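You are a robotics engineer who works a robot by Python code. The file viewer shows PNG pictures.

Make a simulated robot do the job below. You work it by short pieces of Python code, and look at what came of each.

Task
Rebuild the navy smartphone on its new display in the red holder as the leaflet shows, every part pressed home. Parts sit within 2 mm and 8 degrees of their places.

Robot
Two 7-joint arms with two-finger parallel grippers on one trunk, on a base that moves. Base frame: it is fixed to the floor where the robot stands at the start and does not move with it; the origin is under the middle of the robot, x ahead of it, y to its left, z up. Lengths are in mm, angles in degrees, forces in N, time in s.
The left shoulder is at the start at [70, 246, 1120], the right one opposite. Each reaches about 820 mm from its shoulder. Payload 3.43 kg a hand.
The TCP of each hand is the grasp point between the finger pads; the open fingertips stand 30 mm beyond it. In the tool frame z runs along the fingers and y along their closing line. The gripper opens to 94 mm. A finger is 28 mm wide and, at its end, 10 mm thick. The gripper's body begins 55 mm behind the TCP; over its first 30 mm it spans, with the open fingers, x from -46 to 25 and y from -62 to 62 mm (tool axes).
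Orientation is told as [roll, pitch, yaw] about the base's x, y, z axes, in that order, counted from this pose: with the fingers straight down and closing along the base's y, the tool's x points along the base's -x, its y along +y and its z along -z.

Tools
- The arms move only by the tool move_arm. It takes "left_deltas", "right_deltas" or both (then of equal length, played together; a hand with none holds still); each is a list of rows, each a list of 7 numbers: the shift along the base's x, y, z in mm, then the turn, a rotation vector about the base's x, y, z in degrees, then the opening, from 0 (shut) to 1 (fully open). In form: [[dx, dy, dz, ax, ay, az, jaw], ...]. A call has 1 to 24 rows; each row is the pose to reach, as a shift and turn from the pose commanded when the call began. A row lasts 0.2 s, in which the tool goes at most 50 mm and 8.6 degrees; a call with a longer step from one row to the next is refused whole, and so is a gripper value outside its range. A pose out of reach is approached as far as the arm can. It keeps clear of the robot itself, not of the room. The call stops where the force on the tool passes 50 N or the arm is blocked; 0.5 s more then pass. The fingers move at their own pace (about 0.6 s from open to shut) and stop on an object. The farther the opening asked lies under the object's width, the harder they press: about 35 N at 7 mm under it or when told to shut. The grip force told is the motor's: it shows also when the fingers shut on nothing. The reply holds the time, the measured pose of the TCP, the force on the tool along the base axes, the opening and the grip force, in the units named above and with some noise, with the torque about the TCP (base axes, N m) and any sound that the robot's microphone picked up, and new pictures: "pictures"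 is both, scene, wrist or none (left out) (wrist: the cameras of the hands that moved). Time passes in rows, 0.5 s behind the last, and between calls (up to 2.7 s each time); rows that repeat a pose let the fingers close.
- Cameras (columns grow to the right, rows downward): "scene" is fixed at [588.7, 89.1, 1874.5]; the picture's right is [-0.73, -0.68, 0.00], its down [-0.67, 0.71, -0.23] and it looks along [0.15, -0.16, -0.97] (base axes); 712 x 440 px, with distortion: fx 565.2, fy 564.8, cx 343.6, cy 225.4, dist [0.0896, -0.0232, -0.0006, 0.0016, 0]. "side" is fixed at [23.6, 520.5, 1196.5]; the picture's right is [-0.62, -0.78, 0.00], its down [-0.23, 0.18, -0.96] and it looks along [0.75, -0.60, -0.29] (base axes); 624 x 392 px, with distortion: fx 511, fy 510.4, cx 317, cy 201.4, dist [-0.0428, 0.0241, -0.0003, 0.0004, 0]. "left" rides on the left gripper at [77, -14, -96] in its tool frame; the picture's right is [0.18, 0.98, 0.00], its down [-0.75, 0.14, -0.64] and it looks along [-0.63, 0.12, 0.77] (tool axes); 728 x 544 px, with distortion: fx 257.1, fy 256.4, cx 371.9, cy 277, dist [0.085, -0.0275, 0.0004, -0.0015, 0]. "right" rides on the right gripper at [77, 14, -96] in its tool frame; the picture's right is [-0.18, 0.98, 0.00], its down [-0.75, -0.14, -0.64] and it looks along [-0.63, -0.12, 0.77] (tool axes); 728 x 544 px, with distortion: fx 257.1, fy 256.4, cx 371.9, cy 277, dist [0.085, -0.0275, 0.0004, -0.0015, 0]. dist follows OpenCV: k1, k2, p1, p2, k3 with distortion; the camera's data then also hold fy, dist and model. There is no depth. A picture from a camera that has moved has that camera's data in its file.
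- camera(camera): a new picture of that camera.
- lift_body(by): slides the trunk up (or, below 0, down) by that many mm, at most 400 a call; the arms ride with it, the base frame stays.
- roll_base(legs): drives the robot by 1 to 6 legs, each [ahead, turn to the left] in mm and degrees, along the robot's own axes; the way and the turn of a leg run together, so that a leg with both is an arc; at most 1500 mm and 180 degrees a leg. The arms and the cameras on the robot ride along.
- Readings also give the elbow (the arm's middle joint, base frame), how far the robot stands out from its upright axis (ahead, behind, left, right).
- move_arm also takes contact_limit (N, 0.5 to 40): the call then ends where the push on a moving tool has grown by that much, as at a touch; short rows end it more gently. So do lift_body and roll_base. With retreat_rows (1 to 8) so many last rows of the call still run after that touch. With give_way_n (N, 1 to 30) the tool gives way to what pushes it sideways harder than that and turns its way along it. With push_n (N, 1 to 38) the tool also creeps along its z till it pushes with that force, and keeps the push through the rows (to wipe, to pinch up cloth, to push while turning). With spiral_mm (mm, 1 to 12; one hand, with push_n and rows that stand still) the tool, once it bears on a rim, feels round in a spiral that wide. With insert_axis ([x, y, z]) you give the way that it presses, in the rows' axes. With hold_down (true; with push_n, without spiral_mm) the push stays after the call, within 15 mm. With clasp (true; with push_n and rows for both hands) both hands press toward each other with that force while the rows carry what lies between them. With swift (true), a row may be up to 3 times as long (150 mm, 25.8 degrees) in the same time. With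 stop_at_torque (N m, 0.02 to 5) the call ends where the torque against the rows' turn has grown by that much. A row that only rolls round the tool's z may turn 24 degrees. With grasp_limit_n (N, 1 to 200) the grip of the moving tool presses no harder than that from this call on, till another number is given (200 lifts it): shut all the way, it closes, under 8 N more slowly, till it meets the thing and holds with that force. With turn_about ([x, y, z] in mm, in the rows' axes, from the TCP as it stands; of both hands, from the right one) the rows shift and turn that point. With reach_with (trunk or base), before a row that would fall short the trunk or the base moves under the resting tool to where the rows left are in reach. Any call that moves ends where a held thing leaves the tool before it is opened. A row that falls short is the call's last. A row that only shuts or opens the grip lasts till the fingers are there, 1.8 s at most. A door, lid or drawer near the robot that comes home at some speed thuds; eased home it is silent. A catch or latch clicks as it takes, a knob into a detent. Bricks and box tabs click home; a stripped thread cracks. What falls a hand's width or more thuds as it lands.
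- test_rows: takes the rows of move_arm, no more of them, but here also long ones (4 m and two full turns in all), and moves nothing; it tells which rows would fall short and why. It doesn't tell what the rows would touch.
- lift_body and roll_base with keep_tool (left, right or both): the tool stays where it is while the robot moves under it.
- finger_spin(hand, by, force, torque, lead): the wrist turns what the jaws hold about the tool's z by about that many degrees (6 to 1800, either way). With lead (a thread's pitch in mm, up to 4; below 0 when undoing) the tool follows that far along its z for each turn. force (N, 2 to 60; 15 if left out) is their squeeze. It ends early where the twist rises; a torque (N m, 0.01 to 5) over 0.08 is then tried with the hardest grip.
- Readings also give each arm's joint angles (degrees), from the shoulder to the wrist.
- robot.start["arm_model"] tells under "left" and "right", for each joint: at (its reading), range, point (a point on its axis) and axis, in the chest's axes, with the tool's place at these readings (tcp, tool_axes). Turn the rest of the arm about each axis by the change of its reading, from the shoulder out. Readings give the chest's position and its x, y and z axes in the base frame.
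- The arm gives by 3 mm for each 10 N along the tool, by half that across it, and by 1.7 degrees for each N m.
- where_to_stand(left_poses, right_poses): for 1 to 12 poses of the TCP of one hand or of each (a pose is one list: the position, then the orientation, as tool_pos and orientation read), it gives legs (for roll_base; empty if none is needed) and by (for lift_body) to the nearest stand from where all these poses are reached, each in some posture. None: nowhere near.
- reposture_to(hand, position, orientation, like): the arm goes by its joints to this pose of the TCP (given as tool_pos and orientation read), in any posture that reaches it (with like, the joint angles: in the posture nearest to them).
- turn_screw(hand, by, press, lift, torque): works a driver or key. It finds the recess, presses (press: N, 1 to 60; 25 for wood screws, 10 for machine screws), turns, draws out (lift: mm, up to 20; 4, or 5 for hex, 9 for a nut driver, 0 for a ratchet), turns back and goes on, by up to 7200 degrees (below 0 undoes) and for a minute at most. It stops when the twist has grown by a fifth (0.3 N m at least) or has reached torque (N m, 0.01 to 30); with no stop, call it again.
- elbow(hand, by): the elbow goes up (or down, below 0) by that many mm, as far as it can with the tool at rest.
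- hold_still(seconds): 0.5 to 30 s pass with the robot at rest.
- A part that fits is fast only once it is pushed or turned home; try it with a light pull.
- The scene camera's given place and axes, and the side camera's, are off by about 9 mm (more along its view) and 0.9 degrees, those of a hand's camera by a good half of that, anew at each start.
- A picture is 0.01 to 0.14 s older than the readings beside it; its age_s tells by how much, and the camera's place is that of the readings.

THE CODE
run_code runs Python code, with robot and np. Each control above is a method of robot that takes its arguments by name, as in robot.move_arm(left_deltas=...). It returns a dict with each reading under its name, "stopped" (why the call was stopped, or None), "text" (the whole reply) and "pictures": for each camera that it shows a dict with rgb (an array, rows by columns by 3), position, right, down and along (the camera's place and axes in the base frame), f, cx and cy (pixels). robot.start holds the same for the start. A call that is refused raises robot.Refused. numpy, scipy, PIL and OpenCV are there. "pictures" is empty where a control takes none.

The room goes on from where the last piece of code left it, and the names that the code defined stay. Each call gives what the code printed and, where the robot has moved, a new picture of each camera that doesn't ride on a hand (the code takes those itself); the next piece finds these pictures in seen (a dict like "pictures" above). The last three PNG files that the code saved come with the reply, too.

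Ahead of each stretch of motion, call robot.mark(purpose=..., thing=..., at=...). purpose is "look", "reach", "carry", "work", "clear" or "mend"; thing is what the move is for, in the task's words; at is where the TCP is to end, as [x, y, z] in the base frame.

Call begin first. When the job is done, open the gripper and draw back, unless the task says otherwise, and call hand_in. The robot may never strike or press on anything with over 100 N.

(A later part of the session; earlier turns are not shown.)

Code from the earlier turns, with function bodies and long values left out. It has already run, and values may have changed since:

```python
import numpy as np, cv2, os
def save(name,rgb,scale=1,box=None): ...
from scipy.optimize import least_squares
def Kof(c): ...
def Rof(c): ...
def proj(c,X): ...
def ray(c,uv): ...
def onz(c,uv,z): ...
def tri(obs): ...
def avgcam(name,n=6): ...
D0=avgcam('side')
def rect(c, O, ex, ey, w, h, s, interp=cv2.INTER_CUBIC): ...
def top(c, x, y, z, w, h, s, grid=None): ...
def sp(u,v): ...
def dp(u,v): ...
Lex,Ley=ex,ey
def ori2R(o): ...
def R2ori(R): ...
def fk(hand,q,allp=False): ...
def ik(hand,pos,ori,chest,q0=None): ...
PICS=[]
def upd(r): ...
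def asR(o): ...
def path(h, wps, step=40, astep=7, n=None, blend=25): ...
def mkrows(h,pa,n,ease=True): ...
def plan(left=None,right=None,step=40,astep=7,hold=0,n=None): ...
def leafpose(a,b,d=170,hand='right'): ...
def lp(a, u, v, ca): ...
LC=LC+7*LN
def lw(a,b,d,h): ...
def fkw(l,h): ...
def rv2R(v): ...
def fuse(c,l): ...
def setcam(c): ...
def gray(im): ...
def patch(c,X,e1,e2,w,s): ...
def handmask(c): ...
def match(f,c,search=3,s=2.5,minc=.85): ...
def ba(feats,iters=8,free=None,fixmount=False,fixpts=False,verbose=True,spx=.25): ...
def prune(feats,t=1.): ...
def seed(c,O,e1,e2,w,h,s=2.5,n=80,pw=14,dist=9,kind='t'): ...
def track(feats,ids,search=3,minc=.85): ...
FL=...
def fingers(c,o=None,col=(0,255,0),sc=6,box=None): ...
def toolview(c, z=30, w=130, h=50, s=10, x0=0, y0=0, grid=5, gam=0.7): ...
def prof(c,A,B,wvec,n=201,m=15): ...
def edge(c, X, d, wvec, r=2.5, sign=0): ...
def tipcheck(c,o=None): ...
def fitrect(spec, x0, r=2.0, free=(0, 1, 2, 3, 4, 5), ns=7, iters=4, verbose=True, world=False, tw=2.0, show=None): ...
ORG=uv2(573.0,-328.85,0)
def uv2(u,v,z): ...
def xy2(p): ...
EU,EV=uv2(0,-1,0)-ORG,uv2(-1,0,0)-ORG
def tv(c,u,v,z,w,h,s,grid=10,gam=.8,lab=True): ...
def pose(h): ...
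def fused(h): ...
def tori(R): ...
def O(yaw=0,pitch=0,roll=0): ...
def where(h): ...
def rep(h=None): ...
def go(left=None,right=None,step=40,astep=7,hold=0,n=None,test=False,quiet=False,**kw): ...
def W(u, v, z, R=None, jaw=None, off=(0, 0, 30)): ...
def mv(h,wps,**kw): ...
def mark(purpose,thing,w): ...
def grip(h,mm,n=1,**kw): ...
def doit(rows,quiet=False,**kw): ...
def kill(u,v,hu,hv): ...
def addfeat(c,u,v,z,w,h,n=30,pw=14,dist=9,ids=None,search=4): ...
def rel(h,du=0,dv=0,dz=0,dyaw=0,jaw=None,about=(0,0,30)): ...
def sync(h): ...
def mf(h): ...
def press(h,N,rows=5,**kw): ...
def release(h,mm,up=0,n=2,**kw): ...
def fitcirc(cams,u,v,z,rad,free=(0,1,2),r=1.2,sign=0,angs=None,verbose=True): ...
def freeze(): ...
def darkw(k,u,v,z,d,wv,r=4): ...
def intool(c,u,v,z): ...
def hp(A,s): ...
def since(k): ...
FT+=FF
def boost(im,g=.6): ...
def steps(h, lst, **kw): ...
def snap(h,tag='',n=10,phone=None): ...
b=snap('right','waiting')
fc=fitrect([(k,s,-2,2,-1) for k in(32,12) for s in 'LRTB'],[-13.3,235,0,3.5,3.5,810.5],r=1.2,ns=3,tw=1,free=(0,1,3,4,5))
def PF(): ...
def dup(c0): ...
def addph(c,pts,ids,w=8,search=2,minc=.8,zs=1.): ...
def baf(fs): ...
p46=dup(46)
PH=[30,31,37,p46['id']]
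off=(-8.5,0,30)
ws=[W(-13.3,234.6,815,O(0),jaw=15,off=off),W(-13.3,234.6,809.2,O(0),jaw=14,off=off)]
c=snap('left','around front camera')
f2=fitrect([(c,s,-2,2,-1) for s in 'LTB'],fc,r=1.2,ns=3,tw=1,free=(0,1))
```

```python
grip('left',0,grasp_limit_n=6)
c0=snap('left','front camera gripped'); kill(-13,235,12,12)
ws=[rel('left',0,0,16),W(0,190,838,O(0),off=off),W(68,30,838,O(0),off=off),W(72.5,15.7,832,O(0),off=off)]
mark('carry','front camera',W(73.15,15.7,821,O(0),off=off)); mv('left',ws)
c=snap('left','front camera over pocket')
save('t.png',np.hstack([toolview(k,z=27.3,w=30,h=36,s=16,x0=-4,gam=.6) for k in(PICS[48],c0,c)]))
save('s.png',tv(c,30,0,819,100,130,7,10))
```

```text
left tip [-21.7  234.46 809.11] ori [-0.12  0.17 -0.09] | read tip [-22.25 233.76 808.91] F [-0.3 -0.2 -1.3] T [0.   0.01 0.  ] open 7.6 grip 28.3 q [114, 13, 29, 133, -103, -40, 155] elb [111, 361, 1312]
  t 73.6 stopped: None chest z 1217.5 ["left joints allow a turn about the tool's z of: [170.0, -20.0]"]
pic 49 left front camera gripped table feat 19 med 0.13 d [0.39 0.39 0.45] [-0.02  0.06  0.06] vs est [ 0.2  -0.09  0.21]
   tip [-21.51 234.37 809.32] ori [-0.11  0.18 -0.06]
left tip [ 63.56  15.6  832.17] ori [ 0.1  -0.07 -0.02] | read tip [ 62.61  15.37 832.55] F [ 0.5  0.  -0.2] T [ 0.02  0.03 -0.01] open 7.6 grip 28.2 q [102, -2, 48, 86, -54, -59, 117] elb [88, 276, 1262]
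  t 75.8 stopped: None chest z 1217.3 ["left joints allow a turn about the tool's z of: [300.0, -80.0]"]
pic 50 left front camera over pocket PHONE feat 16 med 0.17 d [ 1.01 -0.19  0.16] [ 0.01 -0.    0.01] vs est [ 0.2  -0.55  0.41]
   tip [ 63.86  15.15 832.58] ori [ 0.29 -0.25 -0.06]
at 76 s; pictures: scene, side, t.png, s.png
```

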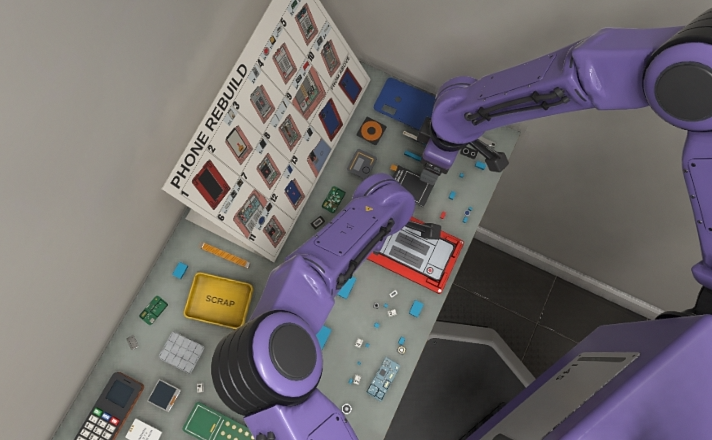

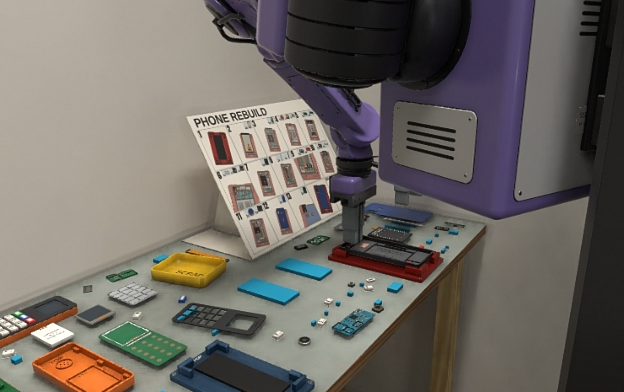

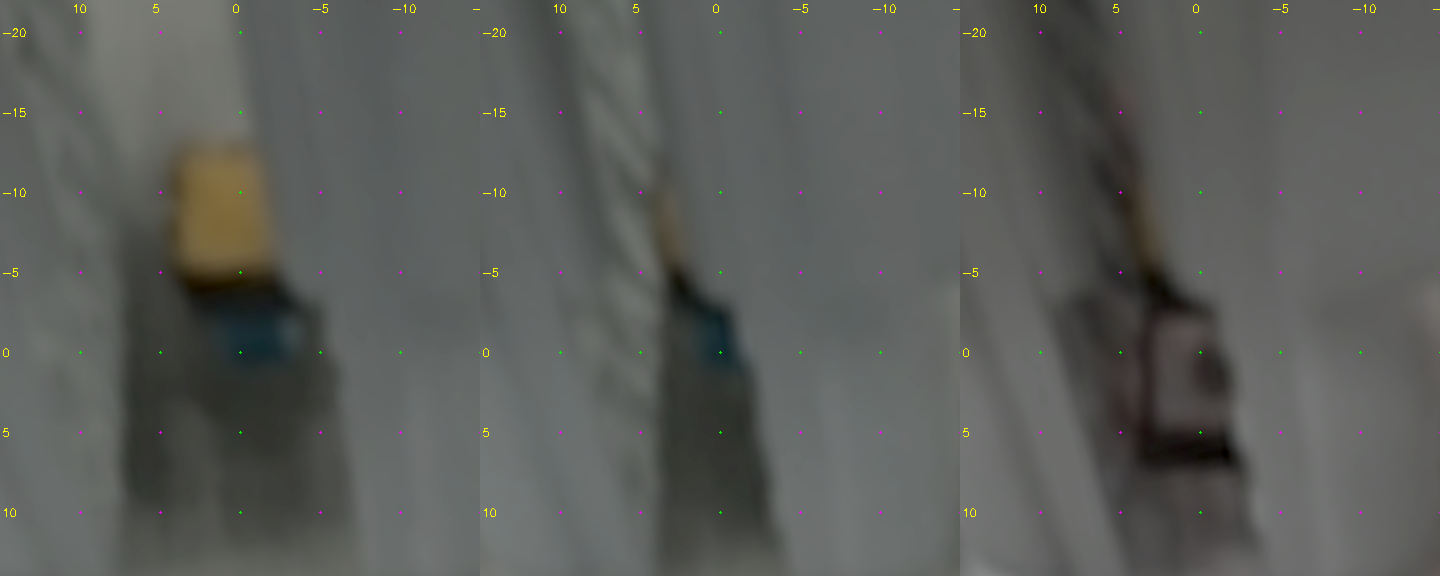

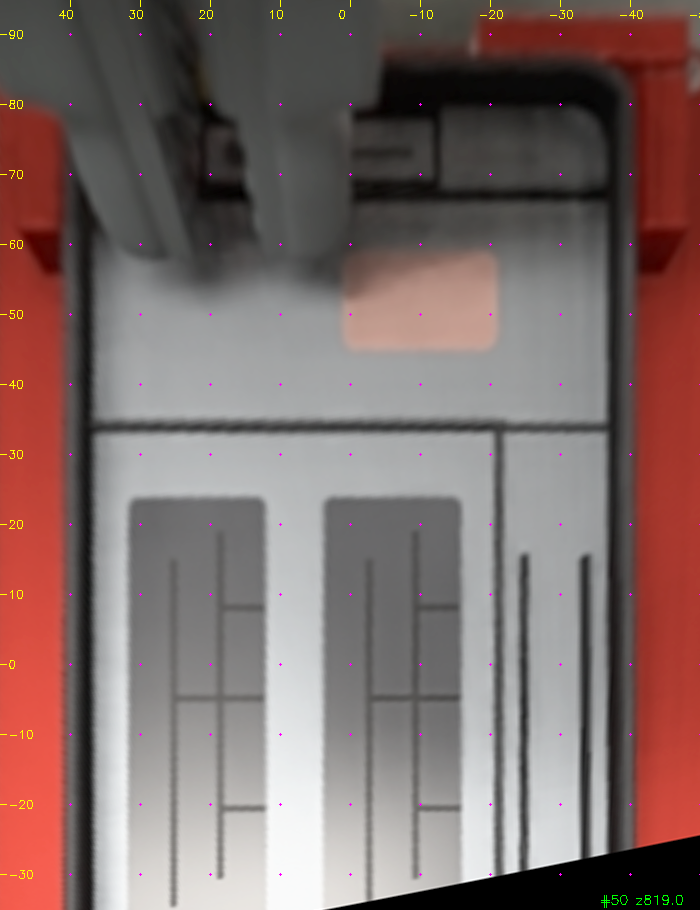

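```python
def aim(h,u,v,off,z=None,dyaw=0):
    # waypoint (orientation kept) that puts tool point off over (u,v), fingertips at height z
    p,R=pose(h); R=rv2R([0,0,dyaw])@R; cur=xy2(p+pose(h)[1]@[0,0,30])[2]; z=cur if z is None else z
    P_=uv2(u,v,0)-R@np.array(off,float); P_[2]=z-(R@[0,0,30])[2]; return (P_,R,None)
def err(h,u,v,off): p,R=pose(h); e=xy2(p+R@np.array(off,float)); return np.round([e[0]-u,e[1]-v],2)
off=(-8.4,0,31.5); T=(73.15,15.7)
mv('left',[aim('left',*T,off,824.6)],step=4,contact_limit=4)
c=snap('left','front camera near'); print('err',err('left',*T,off))
mv('left',[aim('left',*T,off,823.8),aim('left',*T,off,820.8)],step=.9,hold=2); print(mf('left'))
c=snap('left','front camera down'); print('err',err('left',*T,off))
save('t.png',np.hstack([toolview(k,z=27.3,w=30,h=36,s=16,x0=-4,gam=.6) for k in PICS[-3:]]))
```

```text
left tip [ 64.74  15.69 824.6 ] ori [ 0.27 -0.27 -0.07] | read tip [ 63.72  15.92 824.58] F [-0.2  0.2 -0.1] T [-0.01 -0.02  0.  ] open 7.6 grip 27.9 q [102, -3, 47, 85, -55, -58, 117] elb [85, 277, 1254]
  t 77.0 stopped: None chest z 1217.3 ["left joints allow a turn about the tool's z of: [300.0, -80.0]"]
pic 51 left front camera near PHONE feat 14 med 0.30 d [ 1.56 -0.1  -0.15] [ 0.   -0.01  0.04] vs est [0.72 0.32 0.03]
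   tip [ 65.5   15.98 824.63] ori [ 0.21 -0.35 -0.06]
err [0.76 0.28]
left tip [ 64.72  15.71 820.8 ] ori [ 0.23 -0.35 -0.09] | read tip [ 62.31  15.89 820.98] F [-0.   1.2  2.6] T [ 0.03 -0.03 -0.03] open 7.6 grip 27.6 q [101, -3, 47, 85, -55, -57, 117] elb [85, 274, 1253]
  t 78.9 stopped: None chest z 1217.4 ["left joints allow a turn about the tool's z of: [300.0, -80.0]"]
[-0.09  0.26  2.93]
pic 52 left front camera down PHONE feat 14 med 0.22 d [ 1.56 -0.12  0.34] [-0.   -0.01  0.04] vs est [-0.84 -0.03  0.41]
   tip [ 63.9   15.7  821.21] ori [ 0.25 -0.38 -0.07]
err [-0.84 -0.01]
at 79 s; pictures: scene, side, t.png
```

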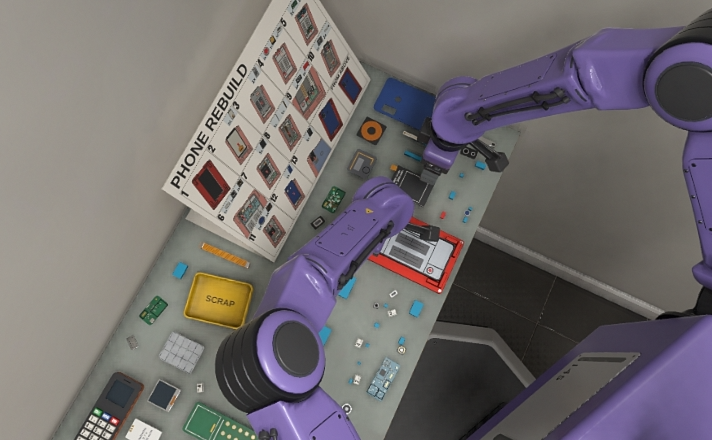

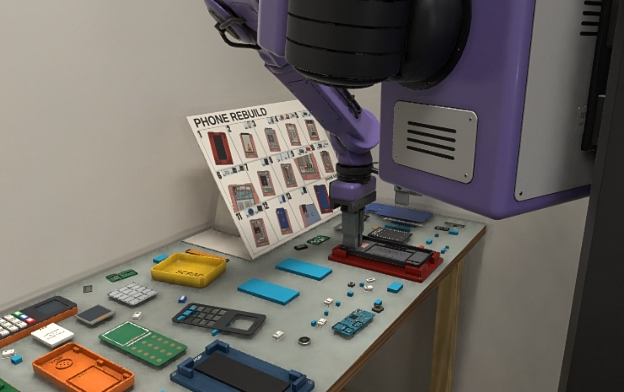

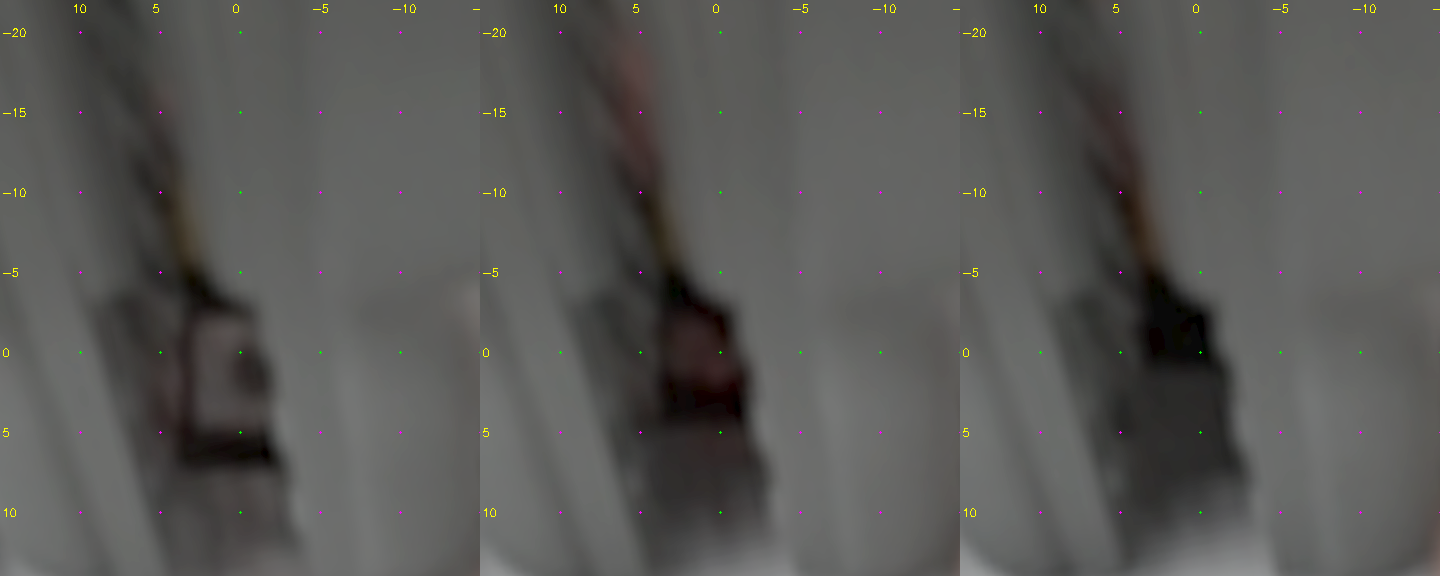

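```python
mark('work','front camera',aim('left',*T,off,821))
steps('left',[(.3,0,.8,0),(.7,0,.8,0),(.7,0,0,0),(.7,0,-.4,0),(.7,0,-.4,0)]); print(mf('left'))
c=snap('left','front camera centred'); print('err',err('left',*T,off))
press('left',10,5)
c=snap('left','front camera pressed'); print('err',err('left',*T,off))
save('t.png',np.hstack([toolview(k,z=27.3,w=30,h=36,s=16,x0=-4,gam=.6) for k in PICS[-3:]]))
```

```text
left tip [ 64.58  15.69 820.81] ori [ 0.22 -0.35 -0.07] | read tip [ 63.52  15.97 820.15] F [0.1 0.6 1.6] T [-0.02  0.02 -0.02] open 7.6 grip 28.1 q [101, -3, 47, 85, -55, -57, 117] elb [84, 277, 1251]
  t 80.0 stopped: None chest z 1217.4 ["left joints allow a turn about the tool's z of: [300.0, -80.0]"]
None
pic 53 left front camera centred PHONE feat 15 med 0.18 d [ 1.28 -0.13  0.1 ] [0.   0.01 0.02] vs est [ 0.53  0.49 -0.57]
   tip [ 65.09  16.16 820.24] ori [ 0.19 -0.33 -0.03]
err [0.35 0.46]
left tip [ 64.32  16.81 819.74] ori [ 0.02 -0.49  0.01] | read tip [ 64.32  16.81 819.74] F [-0.   0.9 10.3] T [ 0.03 -0.02  0.02] open 7.6 grip 27.9 q [101, -3, 46, 84, -55, -57, 117] elb [84, 274, 1255]
  t 81.2 stopped: None chest z 1216.7 ["left joints allow a turn about the tool's z of: [300.0, -80.0]"]
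  mean F [0.07 1.22 7.75]
pic 54 left front camera pressed PHONE feat 14 med 0.20 d [ 0.81 -0.72  0.28] [0.   0.01 0.01] vs est [ 0.78 -0.67  0.36]
   tip [ 65.1   16.15 820.1 ] ori [ 0.06 -0.49 -0.01]
err [0.36 0.45]
at 81 s; pictures: scene, side, t.png
```

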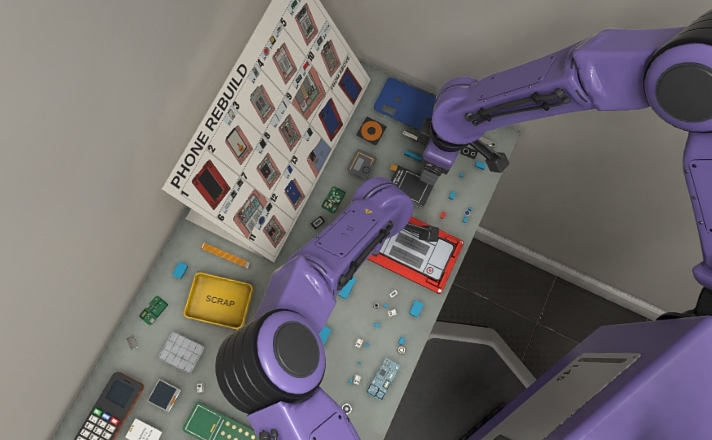

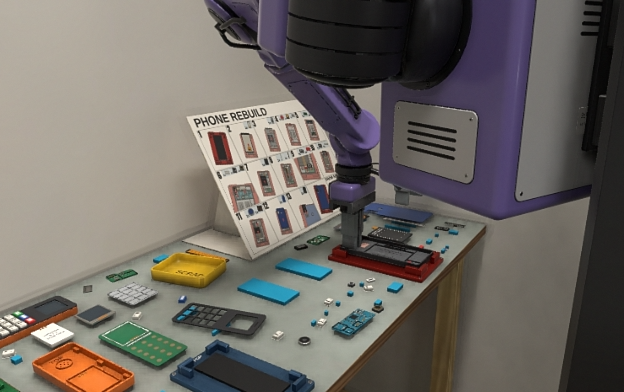

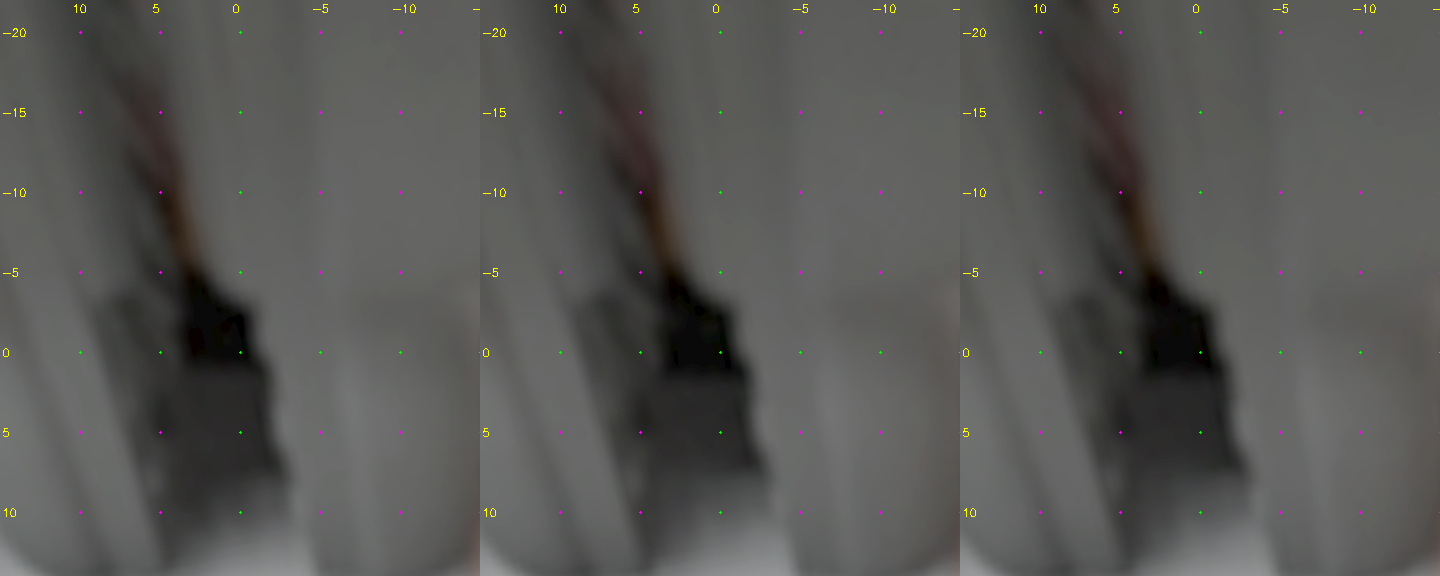

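```python
mark('work','front camera',aim('left',*T,off,825))
steps('left',[(-.2,-.3,2.6,0),(-.2,-.3,2.8,14),(-.2,-.3,2.9,14),(-.2,-.3,3,14),(-.5,-.3,6,15),(-.8,-.3,8,15)])
c=snap('left','front camera released')
f2=fitrect([(c,s,-2,2,-1) for s in 'LTB'],[73.15,15.7,0,3.43,3.41,822.3],r=1.2,ns=3,tw=1,free=(0,1))
save('t.png',np.hstack([tv(c,72,14,822.3,36,36,18,5,gam=.6),tv(c,72,14,820.3,36,36,18,5,gam=.6)]))
# riser heights
fitrect([(30,'L',-30,20,0),(30,'R',-30,20,0),(30,'B',-10,10,0),(23,'R',-30,20,0),(23,'L',-30,-10,0),(23,'B',-10,10,0)],[106.5,119.7,0,52,24,807],r=2.5)
save('s.png',np.hstack([tv(k,106,120,807,70,130,6,10) for k in(30,23,50)]))
```

```text
left tip [ 64.29  15.86 828.07] ori [ 0.05 -0.47 -0.02] | read tip [ 63.93  16.71 825.49] F [-0.1 -0.2  0.3] T [0.02 0.   0.02] open 14.3 grip 0.0 q [102, -3, 47, 85, -55, -57, 117] elb [84, 274, 1256]
  t 83.1 stopped: None chest z 1218.4 ["left joints allow a turn about the tool's z of: [300.0, -80.0]"]
pic 55 left front camera released PHONE feat 12 med 0.19 d [ 0.67 -0.64 -0.71] [ 0.   -0.01  0.12] vs est [ 0.18  0.16 -3.71]
   tip [ 64.47  16.   824.37] ori [ 0.01 -0.47  0.06]
u 74.14 v 16.26 yaw 0.00 L 6.86 W 6.82 z 822.30 | 55L -0.03~0.04 55T 0.51~0.24 55B 0.22~0.07
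u 108.11 v 119.81 yaw 0.89 L 100.77 W 42.86 z 806.80 | 30L 0.19~0.66 30R -0.10~0.78 30B 0.19~0.39 23R -0.02~0.11 23L -0.02~0.09 23B -0.08~0.08
at 83 s; pictures: scene, side, t.png, s.png
```

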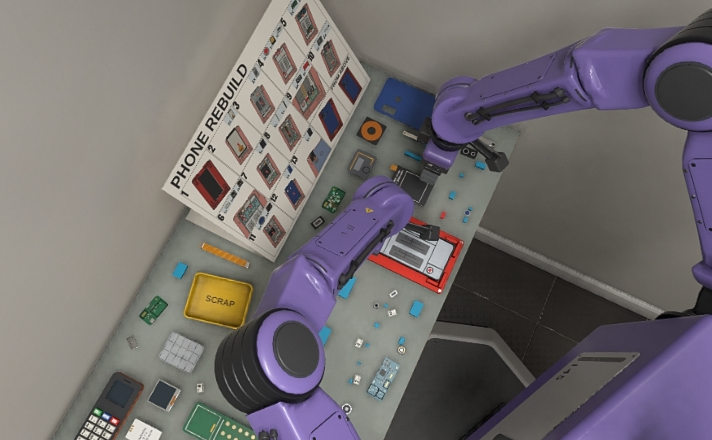

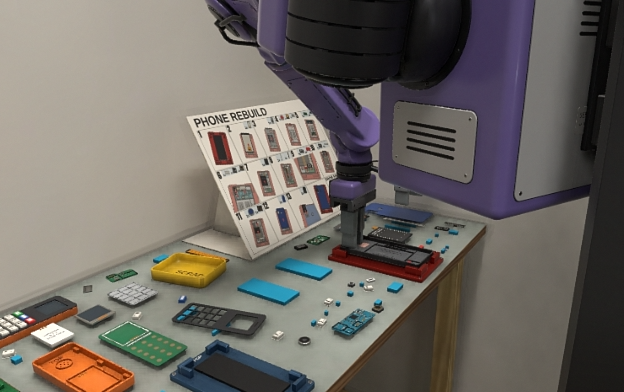

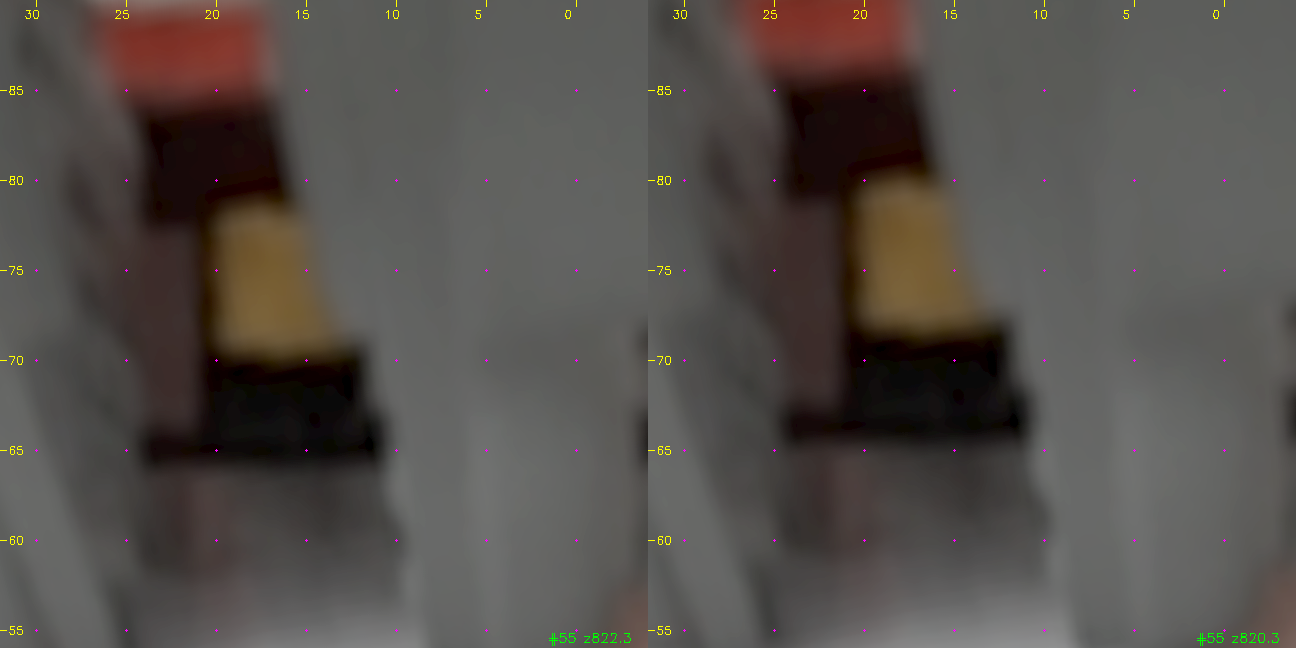

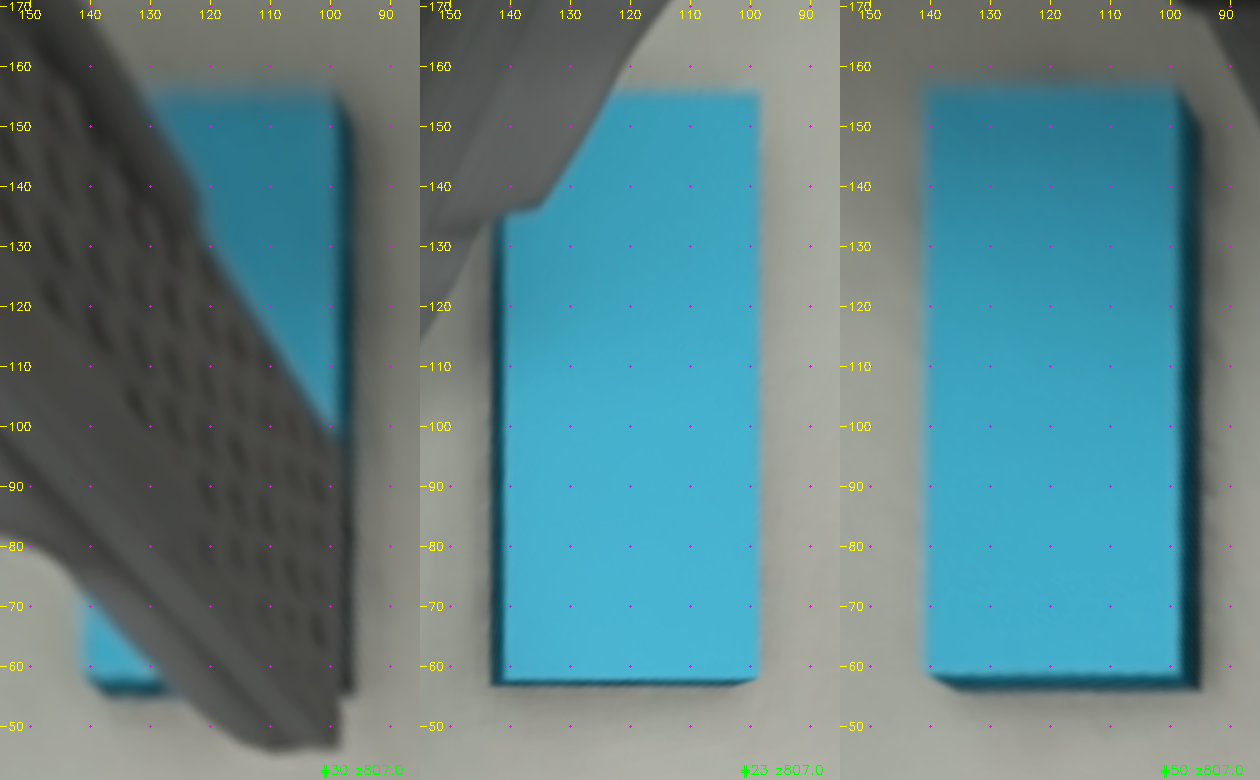

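```python
mark('work','front camera',aim('left',*T,off,822.3))
steps('left',[(-.2,-.2,1.2,10),(-.3,-.3,1.5,0),(-.3,-.3,1.5,0),(-.3,-.3,1.5,0),(-.3,-.3,0,0),(-.3,-.3,-1.5,0),(-.3,-.3,-2.2,0),(-.3,-.3,-2.2,0),(-.3,-.3,-2.2,0)]); print(mf('left'))
c=snap('left','front camera touch')
press('left',12,5)
c=snap('left','front camera pressed 2')
```

```text
left tip [ 64.15  15.72 822.17] ori [ 0.03 -0.45  0.04] | read tip [ 63.39  17.   822.75] F [-0.3 -0.1  0.2] T [ 0.01 -0.03 -0.01] open 0.1 grip 27.4 q [102, -3, 46, 85, -55, -57, 117] elb [84, 271, 1255]
  t 85.3 stopped: None chest z 1218.5 ["left joints allow a turn about the tool's z of: [300.0, -80.0]"]
[-0.29 -0.08  0.44]
pic 56 left front camera touch PHONE feat 15 med 0.17 d [ 0.39 -0.82 -0.24] [0.  0.  0.2] vs est [-0.45  0.1   0.09]
   tip [ 63.72  15.85 822.26] ori [ 0.09 -0.47  0.19]
left tip [ 63.4   16.69 821.43] ori [ 0.03 -0.71 -0.03] | read tip [ 63.4   16.69 821.43] F [-0.3  0.6 12.5] T [ 0.06 -0.09 -0.02] open 0.1 grip 26.8 q [102, -4, 46, 85, -55, -57, 117] elb [83, 272, 1257]
  t 86.5 stopped: None chest z 1217.1 ["left joints allow a turn about the tool's z of: [300.0, -80.0]"]
  mean F [0.07 0.97 9.17]
pic 57 left front camera pressed 2 PHONE feat 14 med 0.17 d [ 0.5  -0.67  0.47] [-0.    0.    0.23] vs est [ 0.34 -0.89  0.51]
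   tip [ 63.76  15.81 821.94] ori [ 0.04 -0.73  0.2 ]
at 87 s; pictures: scene, side
```

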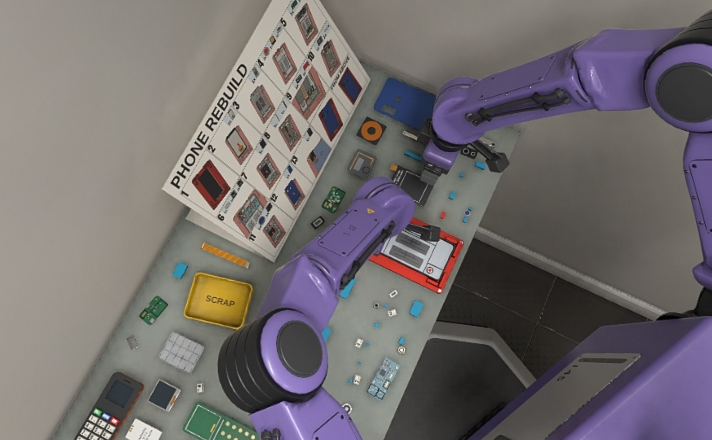

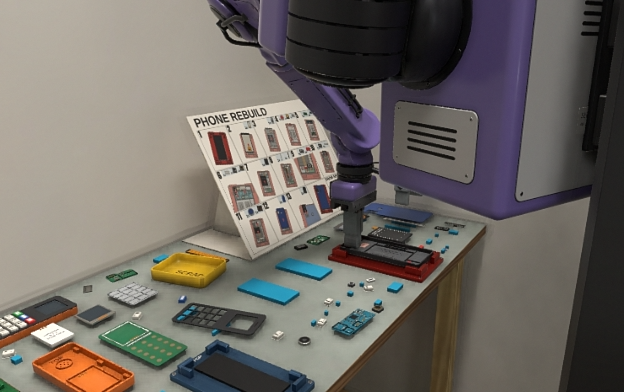

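```python
mark('work','front camera',aim('left',*T,off,820.4))
steps('left',[(0,0,3.5,0),(.3,0,5.6,0),(.6,0,5.8,14),(.6,0,5.8,14)],quiet=True)
c=snap('left','front camera after press')
save('s.png',np.hstack([tv(k,72,14,822.3,36,36,18,5,gam=.6) for k in(55,c)]))
mv('left',[aim('left',*T,off,820.45)],step=2)
grip('left',0,grasp_limit_n=12)
c0=snap('left','front camera regrip')
steps('left',[(0,0,.7,0),(0,0,1.3,0),(0,0,1.3,0),(0,0,1.3,0),(0,0,1.3,0)]); print(mf('left'))
c=snap('left','front camera pull')
save('t.png',np.hstack([toolview(k,z=27.3,w=30,h=36,s=16,x0=-4,gam=.6) for k in PICS[-2:]]))
fitcirc([43,47],-57.7,25.8,821.7,3.2,sign=1,r=.9,free=(0,1,3),angs=np.arange(-60,61,10))
```

```text
pic 58 left front camera after press PHONE feat 13 med 0.21 d [0.13 0.7  0.02] [ 0.   -0.    0.16] vs est [-0.04  0.7   0.06]
   tip [ 64.61  16.04 822.94] ori [-0.11 -0.21  0.11]
left tip [ 64.74  15.68 820.46] ori [-0.11 -0.19  0.05] | read tip [ 64.43  14.94 821.39] F [-0.2  0.2  0.7] T [0. 0. 0.] open 13.7 grip 0.1 q [102, -3, 46, 85, -54, -56, 116] elb [83, 274, 1258]
  t 88.5 stopped: None chest z 1217.6 ["left joints allow a turn about the tool's z of: [300.0, -80.0]"]
left tip [ 64.74  15.67 820.46] ori [-0.12 -0.19  0.02] | read tip [ 65.1   14.53 821.1 ] F [ 0.7  0.4 -0.3] T [-0.02 -0.02  0.  ] open 7.3 grip 27.5 q [102, -3, 46, 84, -54, -56, 116] elb [83, 274, 1258]
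  t 89.6 stopped: None chest z 1217.6 ["left joints allow a turn about the tool's z of: [300.0, -80.0]"]
pic 59 left front camera regrip PHONE feat 14 med 0.23 d [ 0.09  1.24 -0.65] [0.01 0.01 0.24] vs est [0.52 0.17 0.01]
   tip [ 65.26  15.83 820.47] ori [-0.12 -0.2   0.16]
left tip [ 65.25  15.84 821.77] ori [-0.09 -0.19  0.08] | read tip [ 64.38  14.98 821.71] F [0.8 0.9 0.3] T [-0.   -0.01 -0.01] open 7.3 grip 27.5 q [102, -3, 46, 85, -54, -56, 116] elb [86, 270, 1256]
  t 90.7 stopped: None chest z 1217.6 ["left joints allow a turn about the tool's z of: [300.0, -80.0]"]
[0.61 0.26 0.12]
pic 60 left front camera pull PHONE feat 14 med 0.24 d [ 0.27  0.45 -0.18] [ 0.   -0.    0.29] vs est [-0.64 -0.41 -0.4 ]
   tip [ 64.63  15.47 821.37] ori [-0.01 -0.23  0.21]
circle u -57.75 v 24.11 D 6.40 z 824.02 rms 0.04 n 26
at 91 s; pictures: scene, side, s.png, t.png
```

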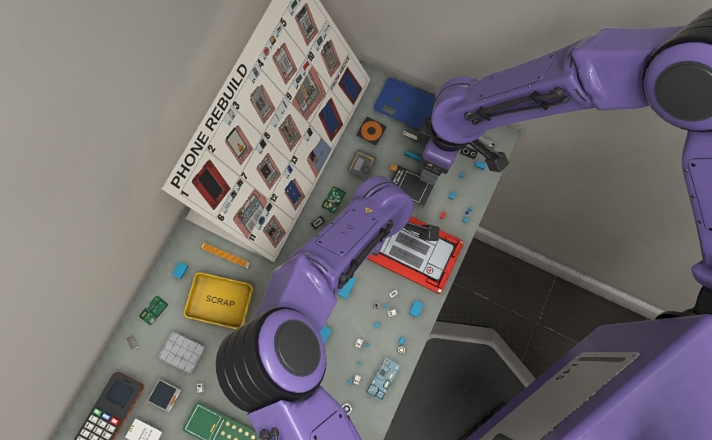

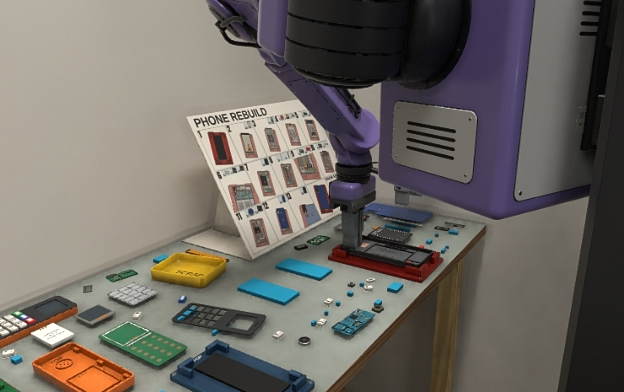

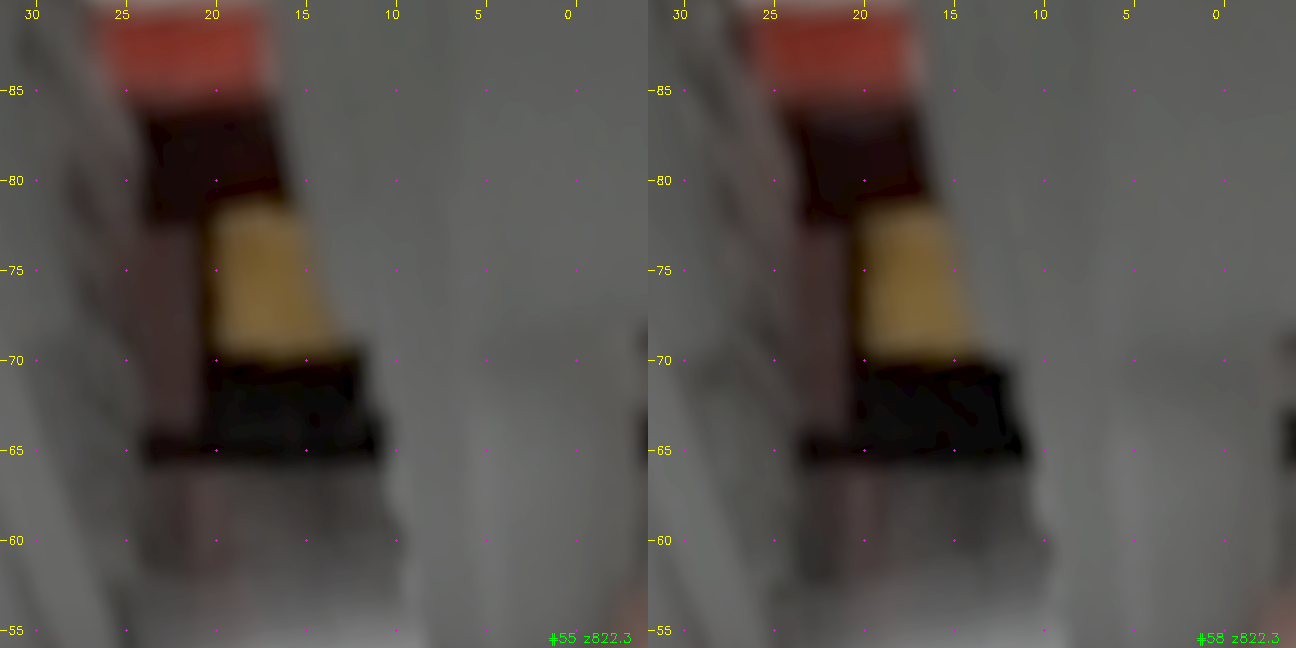

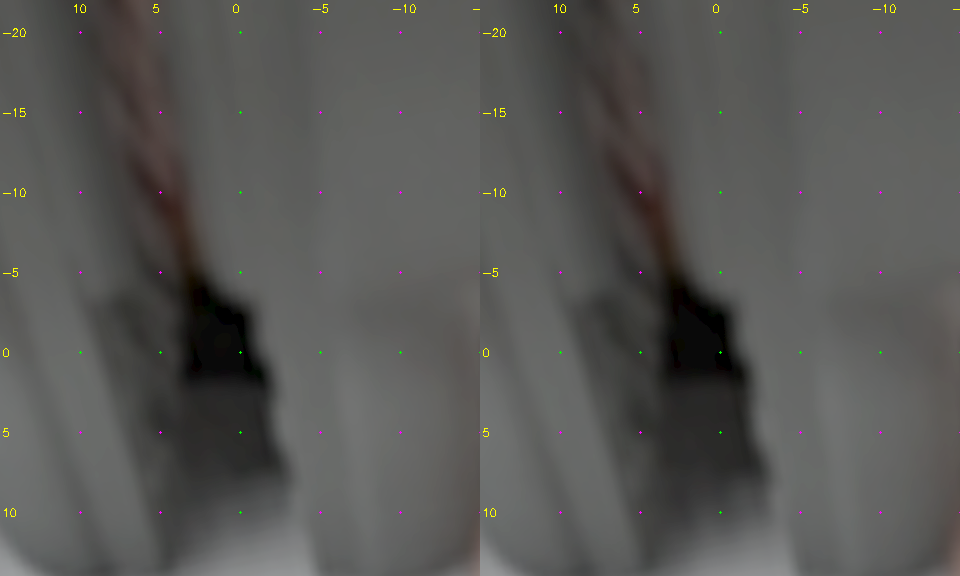

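```python
b=snap('right','watch pull')
def phonepose(c,verbose=True):
    fs=[f for f in PF() if len(f['obs'])>=2 and not f.get('dead')]; ob=[(f['X'],match(f,c,3,minc=.8)) for f in fs]; ob=[o for o in ob if o[1] is not None]
    X=xy2(np.array([o[0] for o in ob]))-[0,0,819]; U=np.array([o[1] for o in ob])
    def r(p):
        Y=X@rv2R(p[3:]).T+p[:3]+[0,0,819]; return np.r_[((proj(c,np.array([uv2(*y) for y in Y]))-U)/.12).ravel(),p/[2,2,2,.5,2,1]]
    s=least_squares(r,np.zeros(6),loss='soft_l1'); sd=np.sqrt(np.diag(np.linalg.inv(s.jac.T@s.jac)))
    if verbose: print('phone pose',len(ob),s.x,'+-',sd,'rms px %.2f'%(np.std(s.fun[:-6])*.12))
    return s.x
phonepose(PICS[46]); phonepose(b)
save('s.png',np.hstack([tv(k,40,-15,824,80,110,9,10) for k in(46,b)]))
```

```text
pic 61 right watch pull table feat 24 med 0.06 d [-0.31  0.04 -0.25] [-0.02  0.04 -0.06] vs est [ 0.19 -0.22 -0.33]
   tip [  18.88 -149.12  880.63] ori [0.1  0.17 0.43]
phone pose 31 [-0.77  0.35  0.15 -0.01  0.05 -0.03] +- [0.03 0.07 0.1  0.08 0.06 0.04] rms px 0.06
phone pose 25 [-0.68 -0.22  0.17 -0.07  0.12 -0.22] +- [0.03 0.07 0.1  0.1  0.08 0.05] rms px 0.07
at 91 s; pictures: s.png
```

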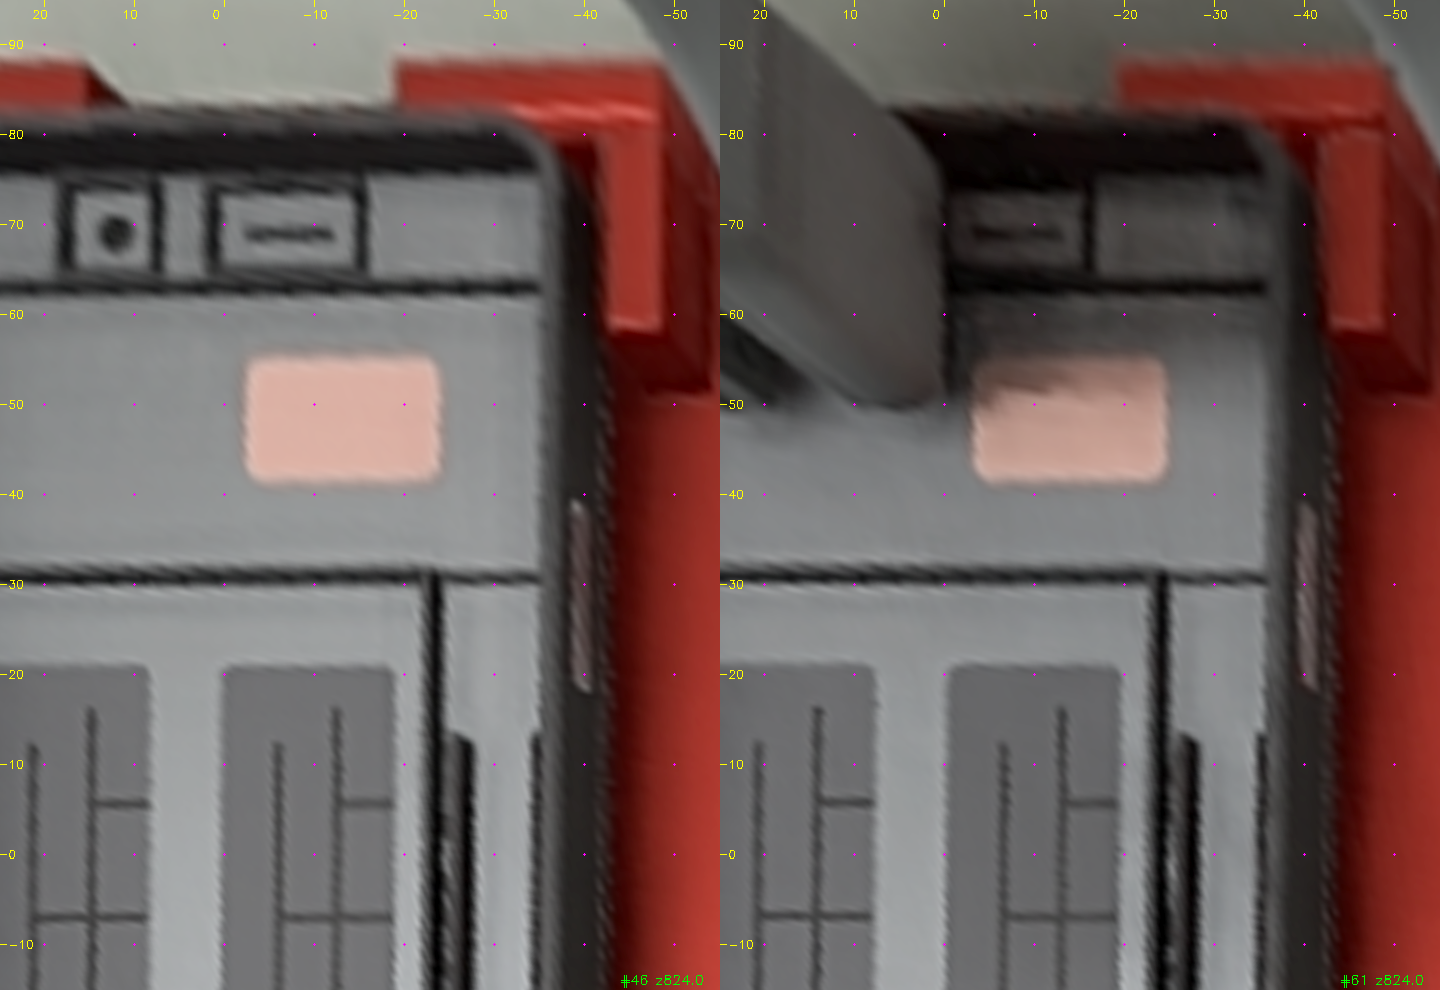

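```python
mark('work','front camera',aim('left',*T,off,822))
steps('left',[(0,.1,-1.1,0),(0,.1,-1.1,13),(0,.1,-1.1,13),(0,.1,-1,13),(0,.1,2.8,13),(0,.1,3,0),(0,.1,3,0),(0,.1,3,0),(0,.1,1,0)])
press('left',25,8)
c=snap('left','front camera pressed 3')
```

```text
left tip [ 64.63  15.56 822.37] ori [-0.02 -0.22  0.14] | read tip [ 64.97  14.83 823.02] F [0.  0.  0.5] T [ 0.04 -0.    0.01] open 0.0 grip 15.2 q [102, -3, 46, 85, -54, -56, 116] elb [81, 273, 1256]
  t 93.6 stopped: None chest z 1217.6 ["left joints allow a turn about the tool's z of: [300.0, -80.0]"]
left tip [ 63.46  15.39 822.29] ori [-0.13 -0.79  0.  ] | read tip [ 63.46  15.39 822.29] F [ 0.1  4.1 23.9] T [ 0.12 -0.19  0.07] open 0.0 grip 14.8 q [102, -4, 46, 84, -54, -56, 116] elb [83, 269, 1259]
  t 95.3 stopped: None chest z 1218.1 ["left joints allow a turn about the tool's z of: [300.0, -80.0]"]
  mean F [ 0.04  2.81 19.82]
pic 62 left front camera pressed 3 PHONE feat 15 med 0.20 d [ 1.13  0.42 -0.44] [ 0.01 -0.    0.25] vs est [ 1.34  0.24 -0.47]
   tip [ 64.82  15.63 821.81] ori [-0.12 -0.83  0.25]
at 95 s; pictures: scene, side
```

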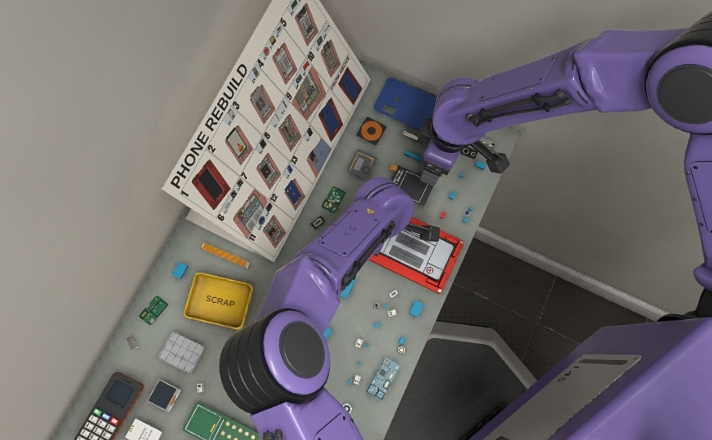

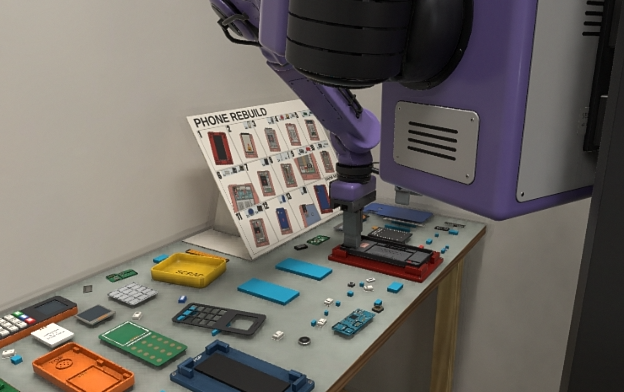

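```python
ws=[rel('left',0,0,14,jaw=0),W(40,35,850,O(0),jaw=45)]
mark('clear','front camera',ws[-1]); mv('left',ws,step=20)
c=snap('left','front camera check',n=16); b=snap('right','front camera check',n=16); pb=dup(b)
f3=fitrect([(k,s,-2,2,-1) for k in(c,pb) for s in 'LRTB'],[73.5,16,0,3.43,3.41,822.5],r=1.3,ns=3,tw=1)
save('t.png',np.vstack([tv(k,72,8,f3[5],70,30,20,5,gam=.7) for k in(c,pb)]))
save('s.png',rect(PICS[8],LC-165*Lex+2*Ley,Lex,Ley,60,36,24))
```

```text
left tip [ 39.88  34.81 839.44] ori [ 0.16  0.47 -0.2 ] | read tip [ 39.88  34.81 839.44] F [0.4 0.8 0.4] T [ 0.03 -0.02  0.01] open 45.4 grip 0.0 q [108, -3, 45, 94, -54, -53, 119] elb [79, 280, 1286]
  t 96.9 stopped: None chest z 1216.3 ["left joints allow a turn about the tool's z of: [310.0, -70.0]"]
pic 63 left front camera check table feat 28 med 0.17 d [-0.22 -0.16 -0.11] [ 0.02  0.01 -0.  ] vs est [-0.26 -0.28 -0.18]
   tip [ 39.62  34.55 839.26] ori [ 0.21  0.47 -0.19]
pic 64 right front camera check table feat 36 med 0.06 d [ 0.17 -0.96  0.48] [-0.01  0.05 -0.06] vs est [ 0.27 -0.19 -0.05]
   tip [  19.14 -149.31  880.58] ori [0.12 0.19 0.44]
dup 65 of 64 feat 0 d [0. 0. 0.] [0. 0. 0.]
u 72.65 v 16.02 yaw 6.04 L 7.79 W 7.73 z 823.32 | 63L 0.10~0.39 63R 0.05~0.36 63T -0.28~0.23 63B 0.10~0.14 65L -0.09~0.64 65R -0.11~0.20 65T 0.28~0.18 65B -0.21~0.13
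at 97 s; pictures: scene, side, t.png, s.png
```

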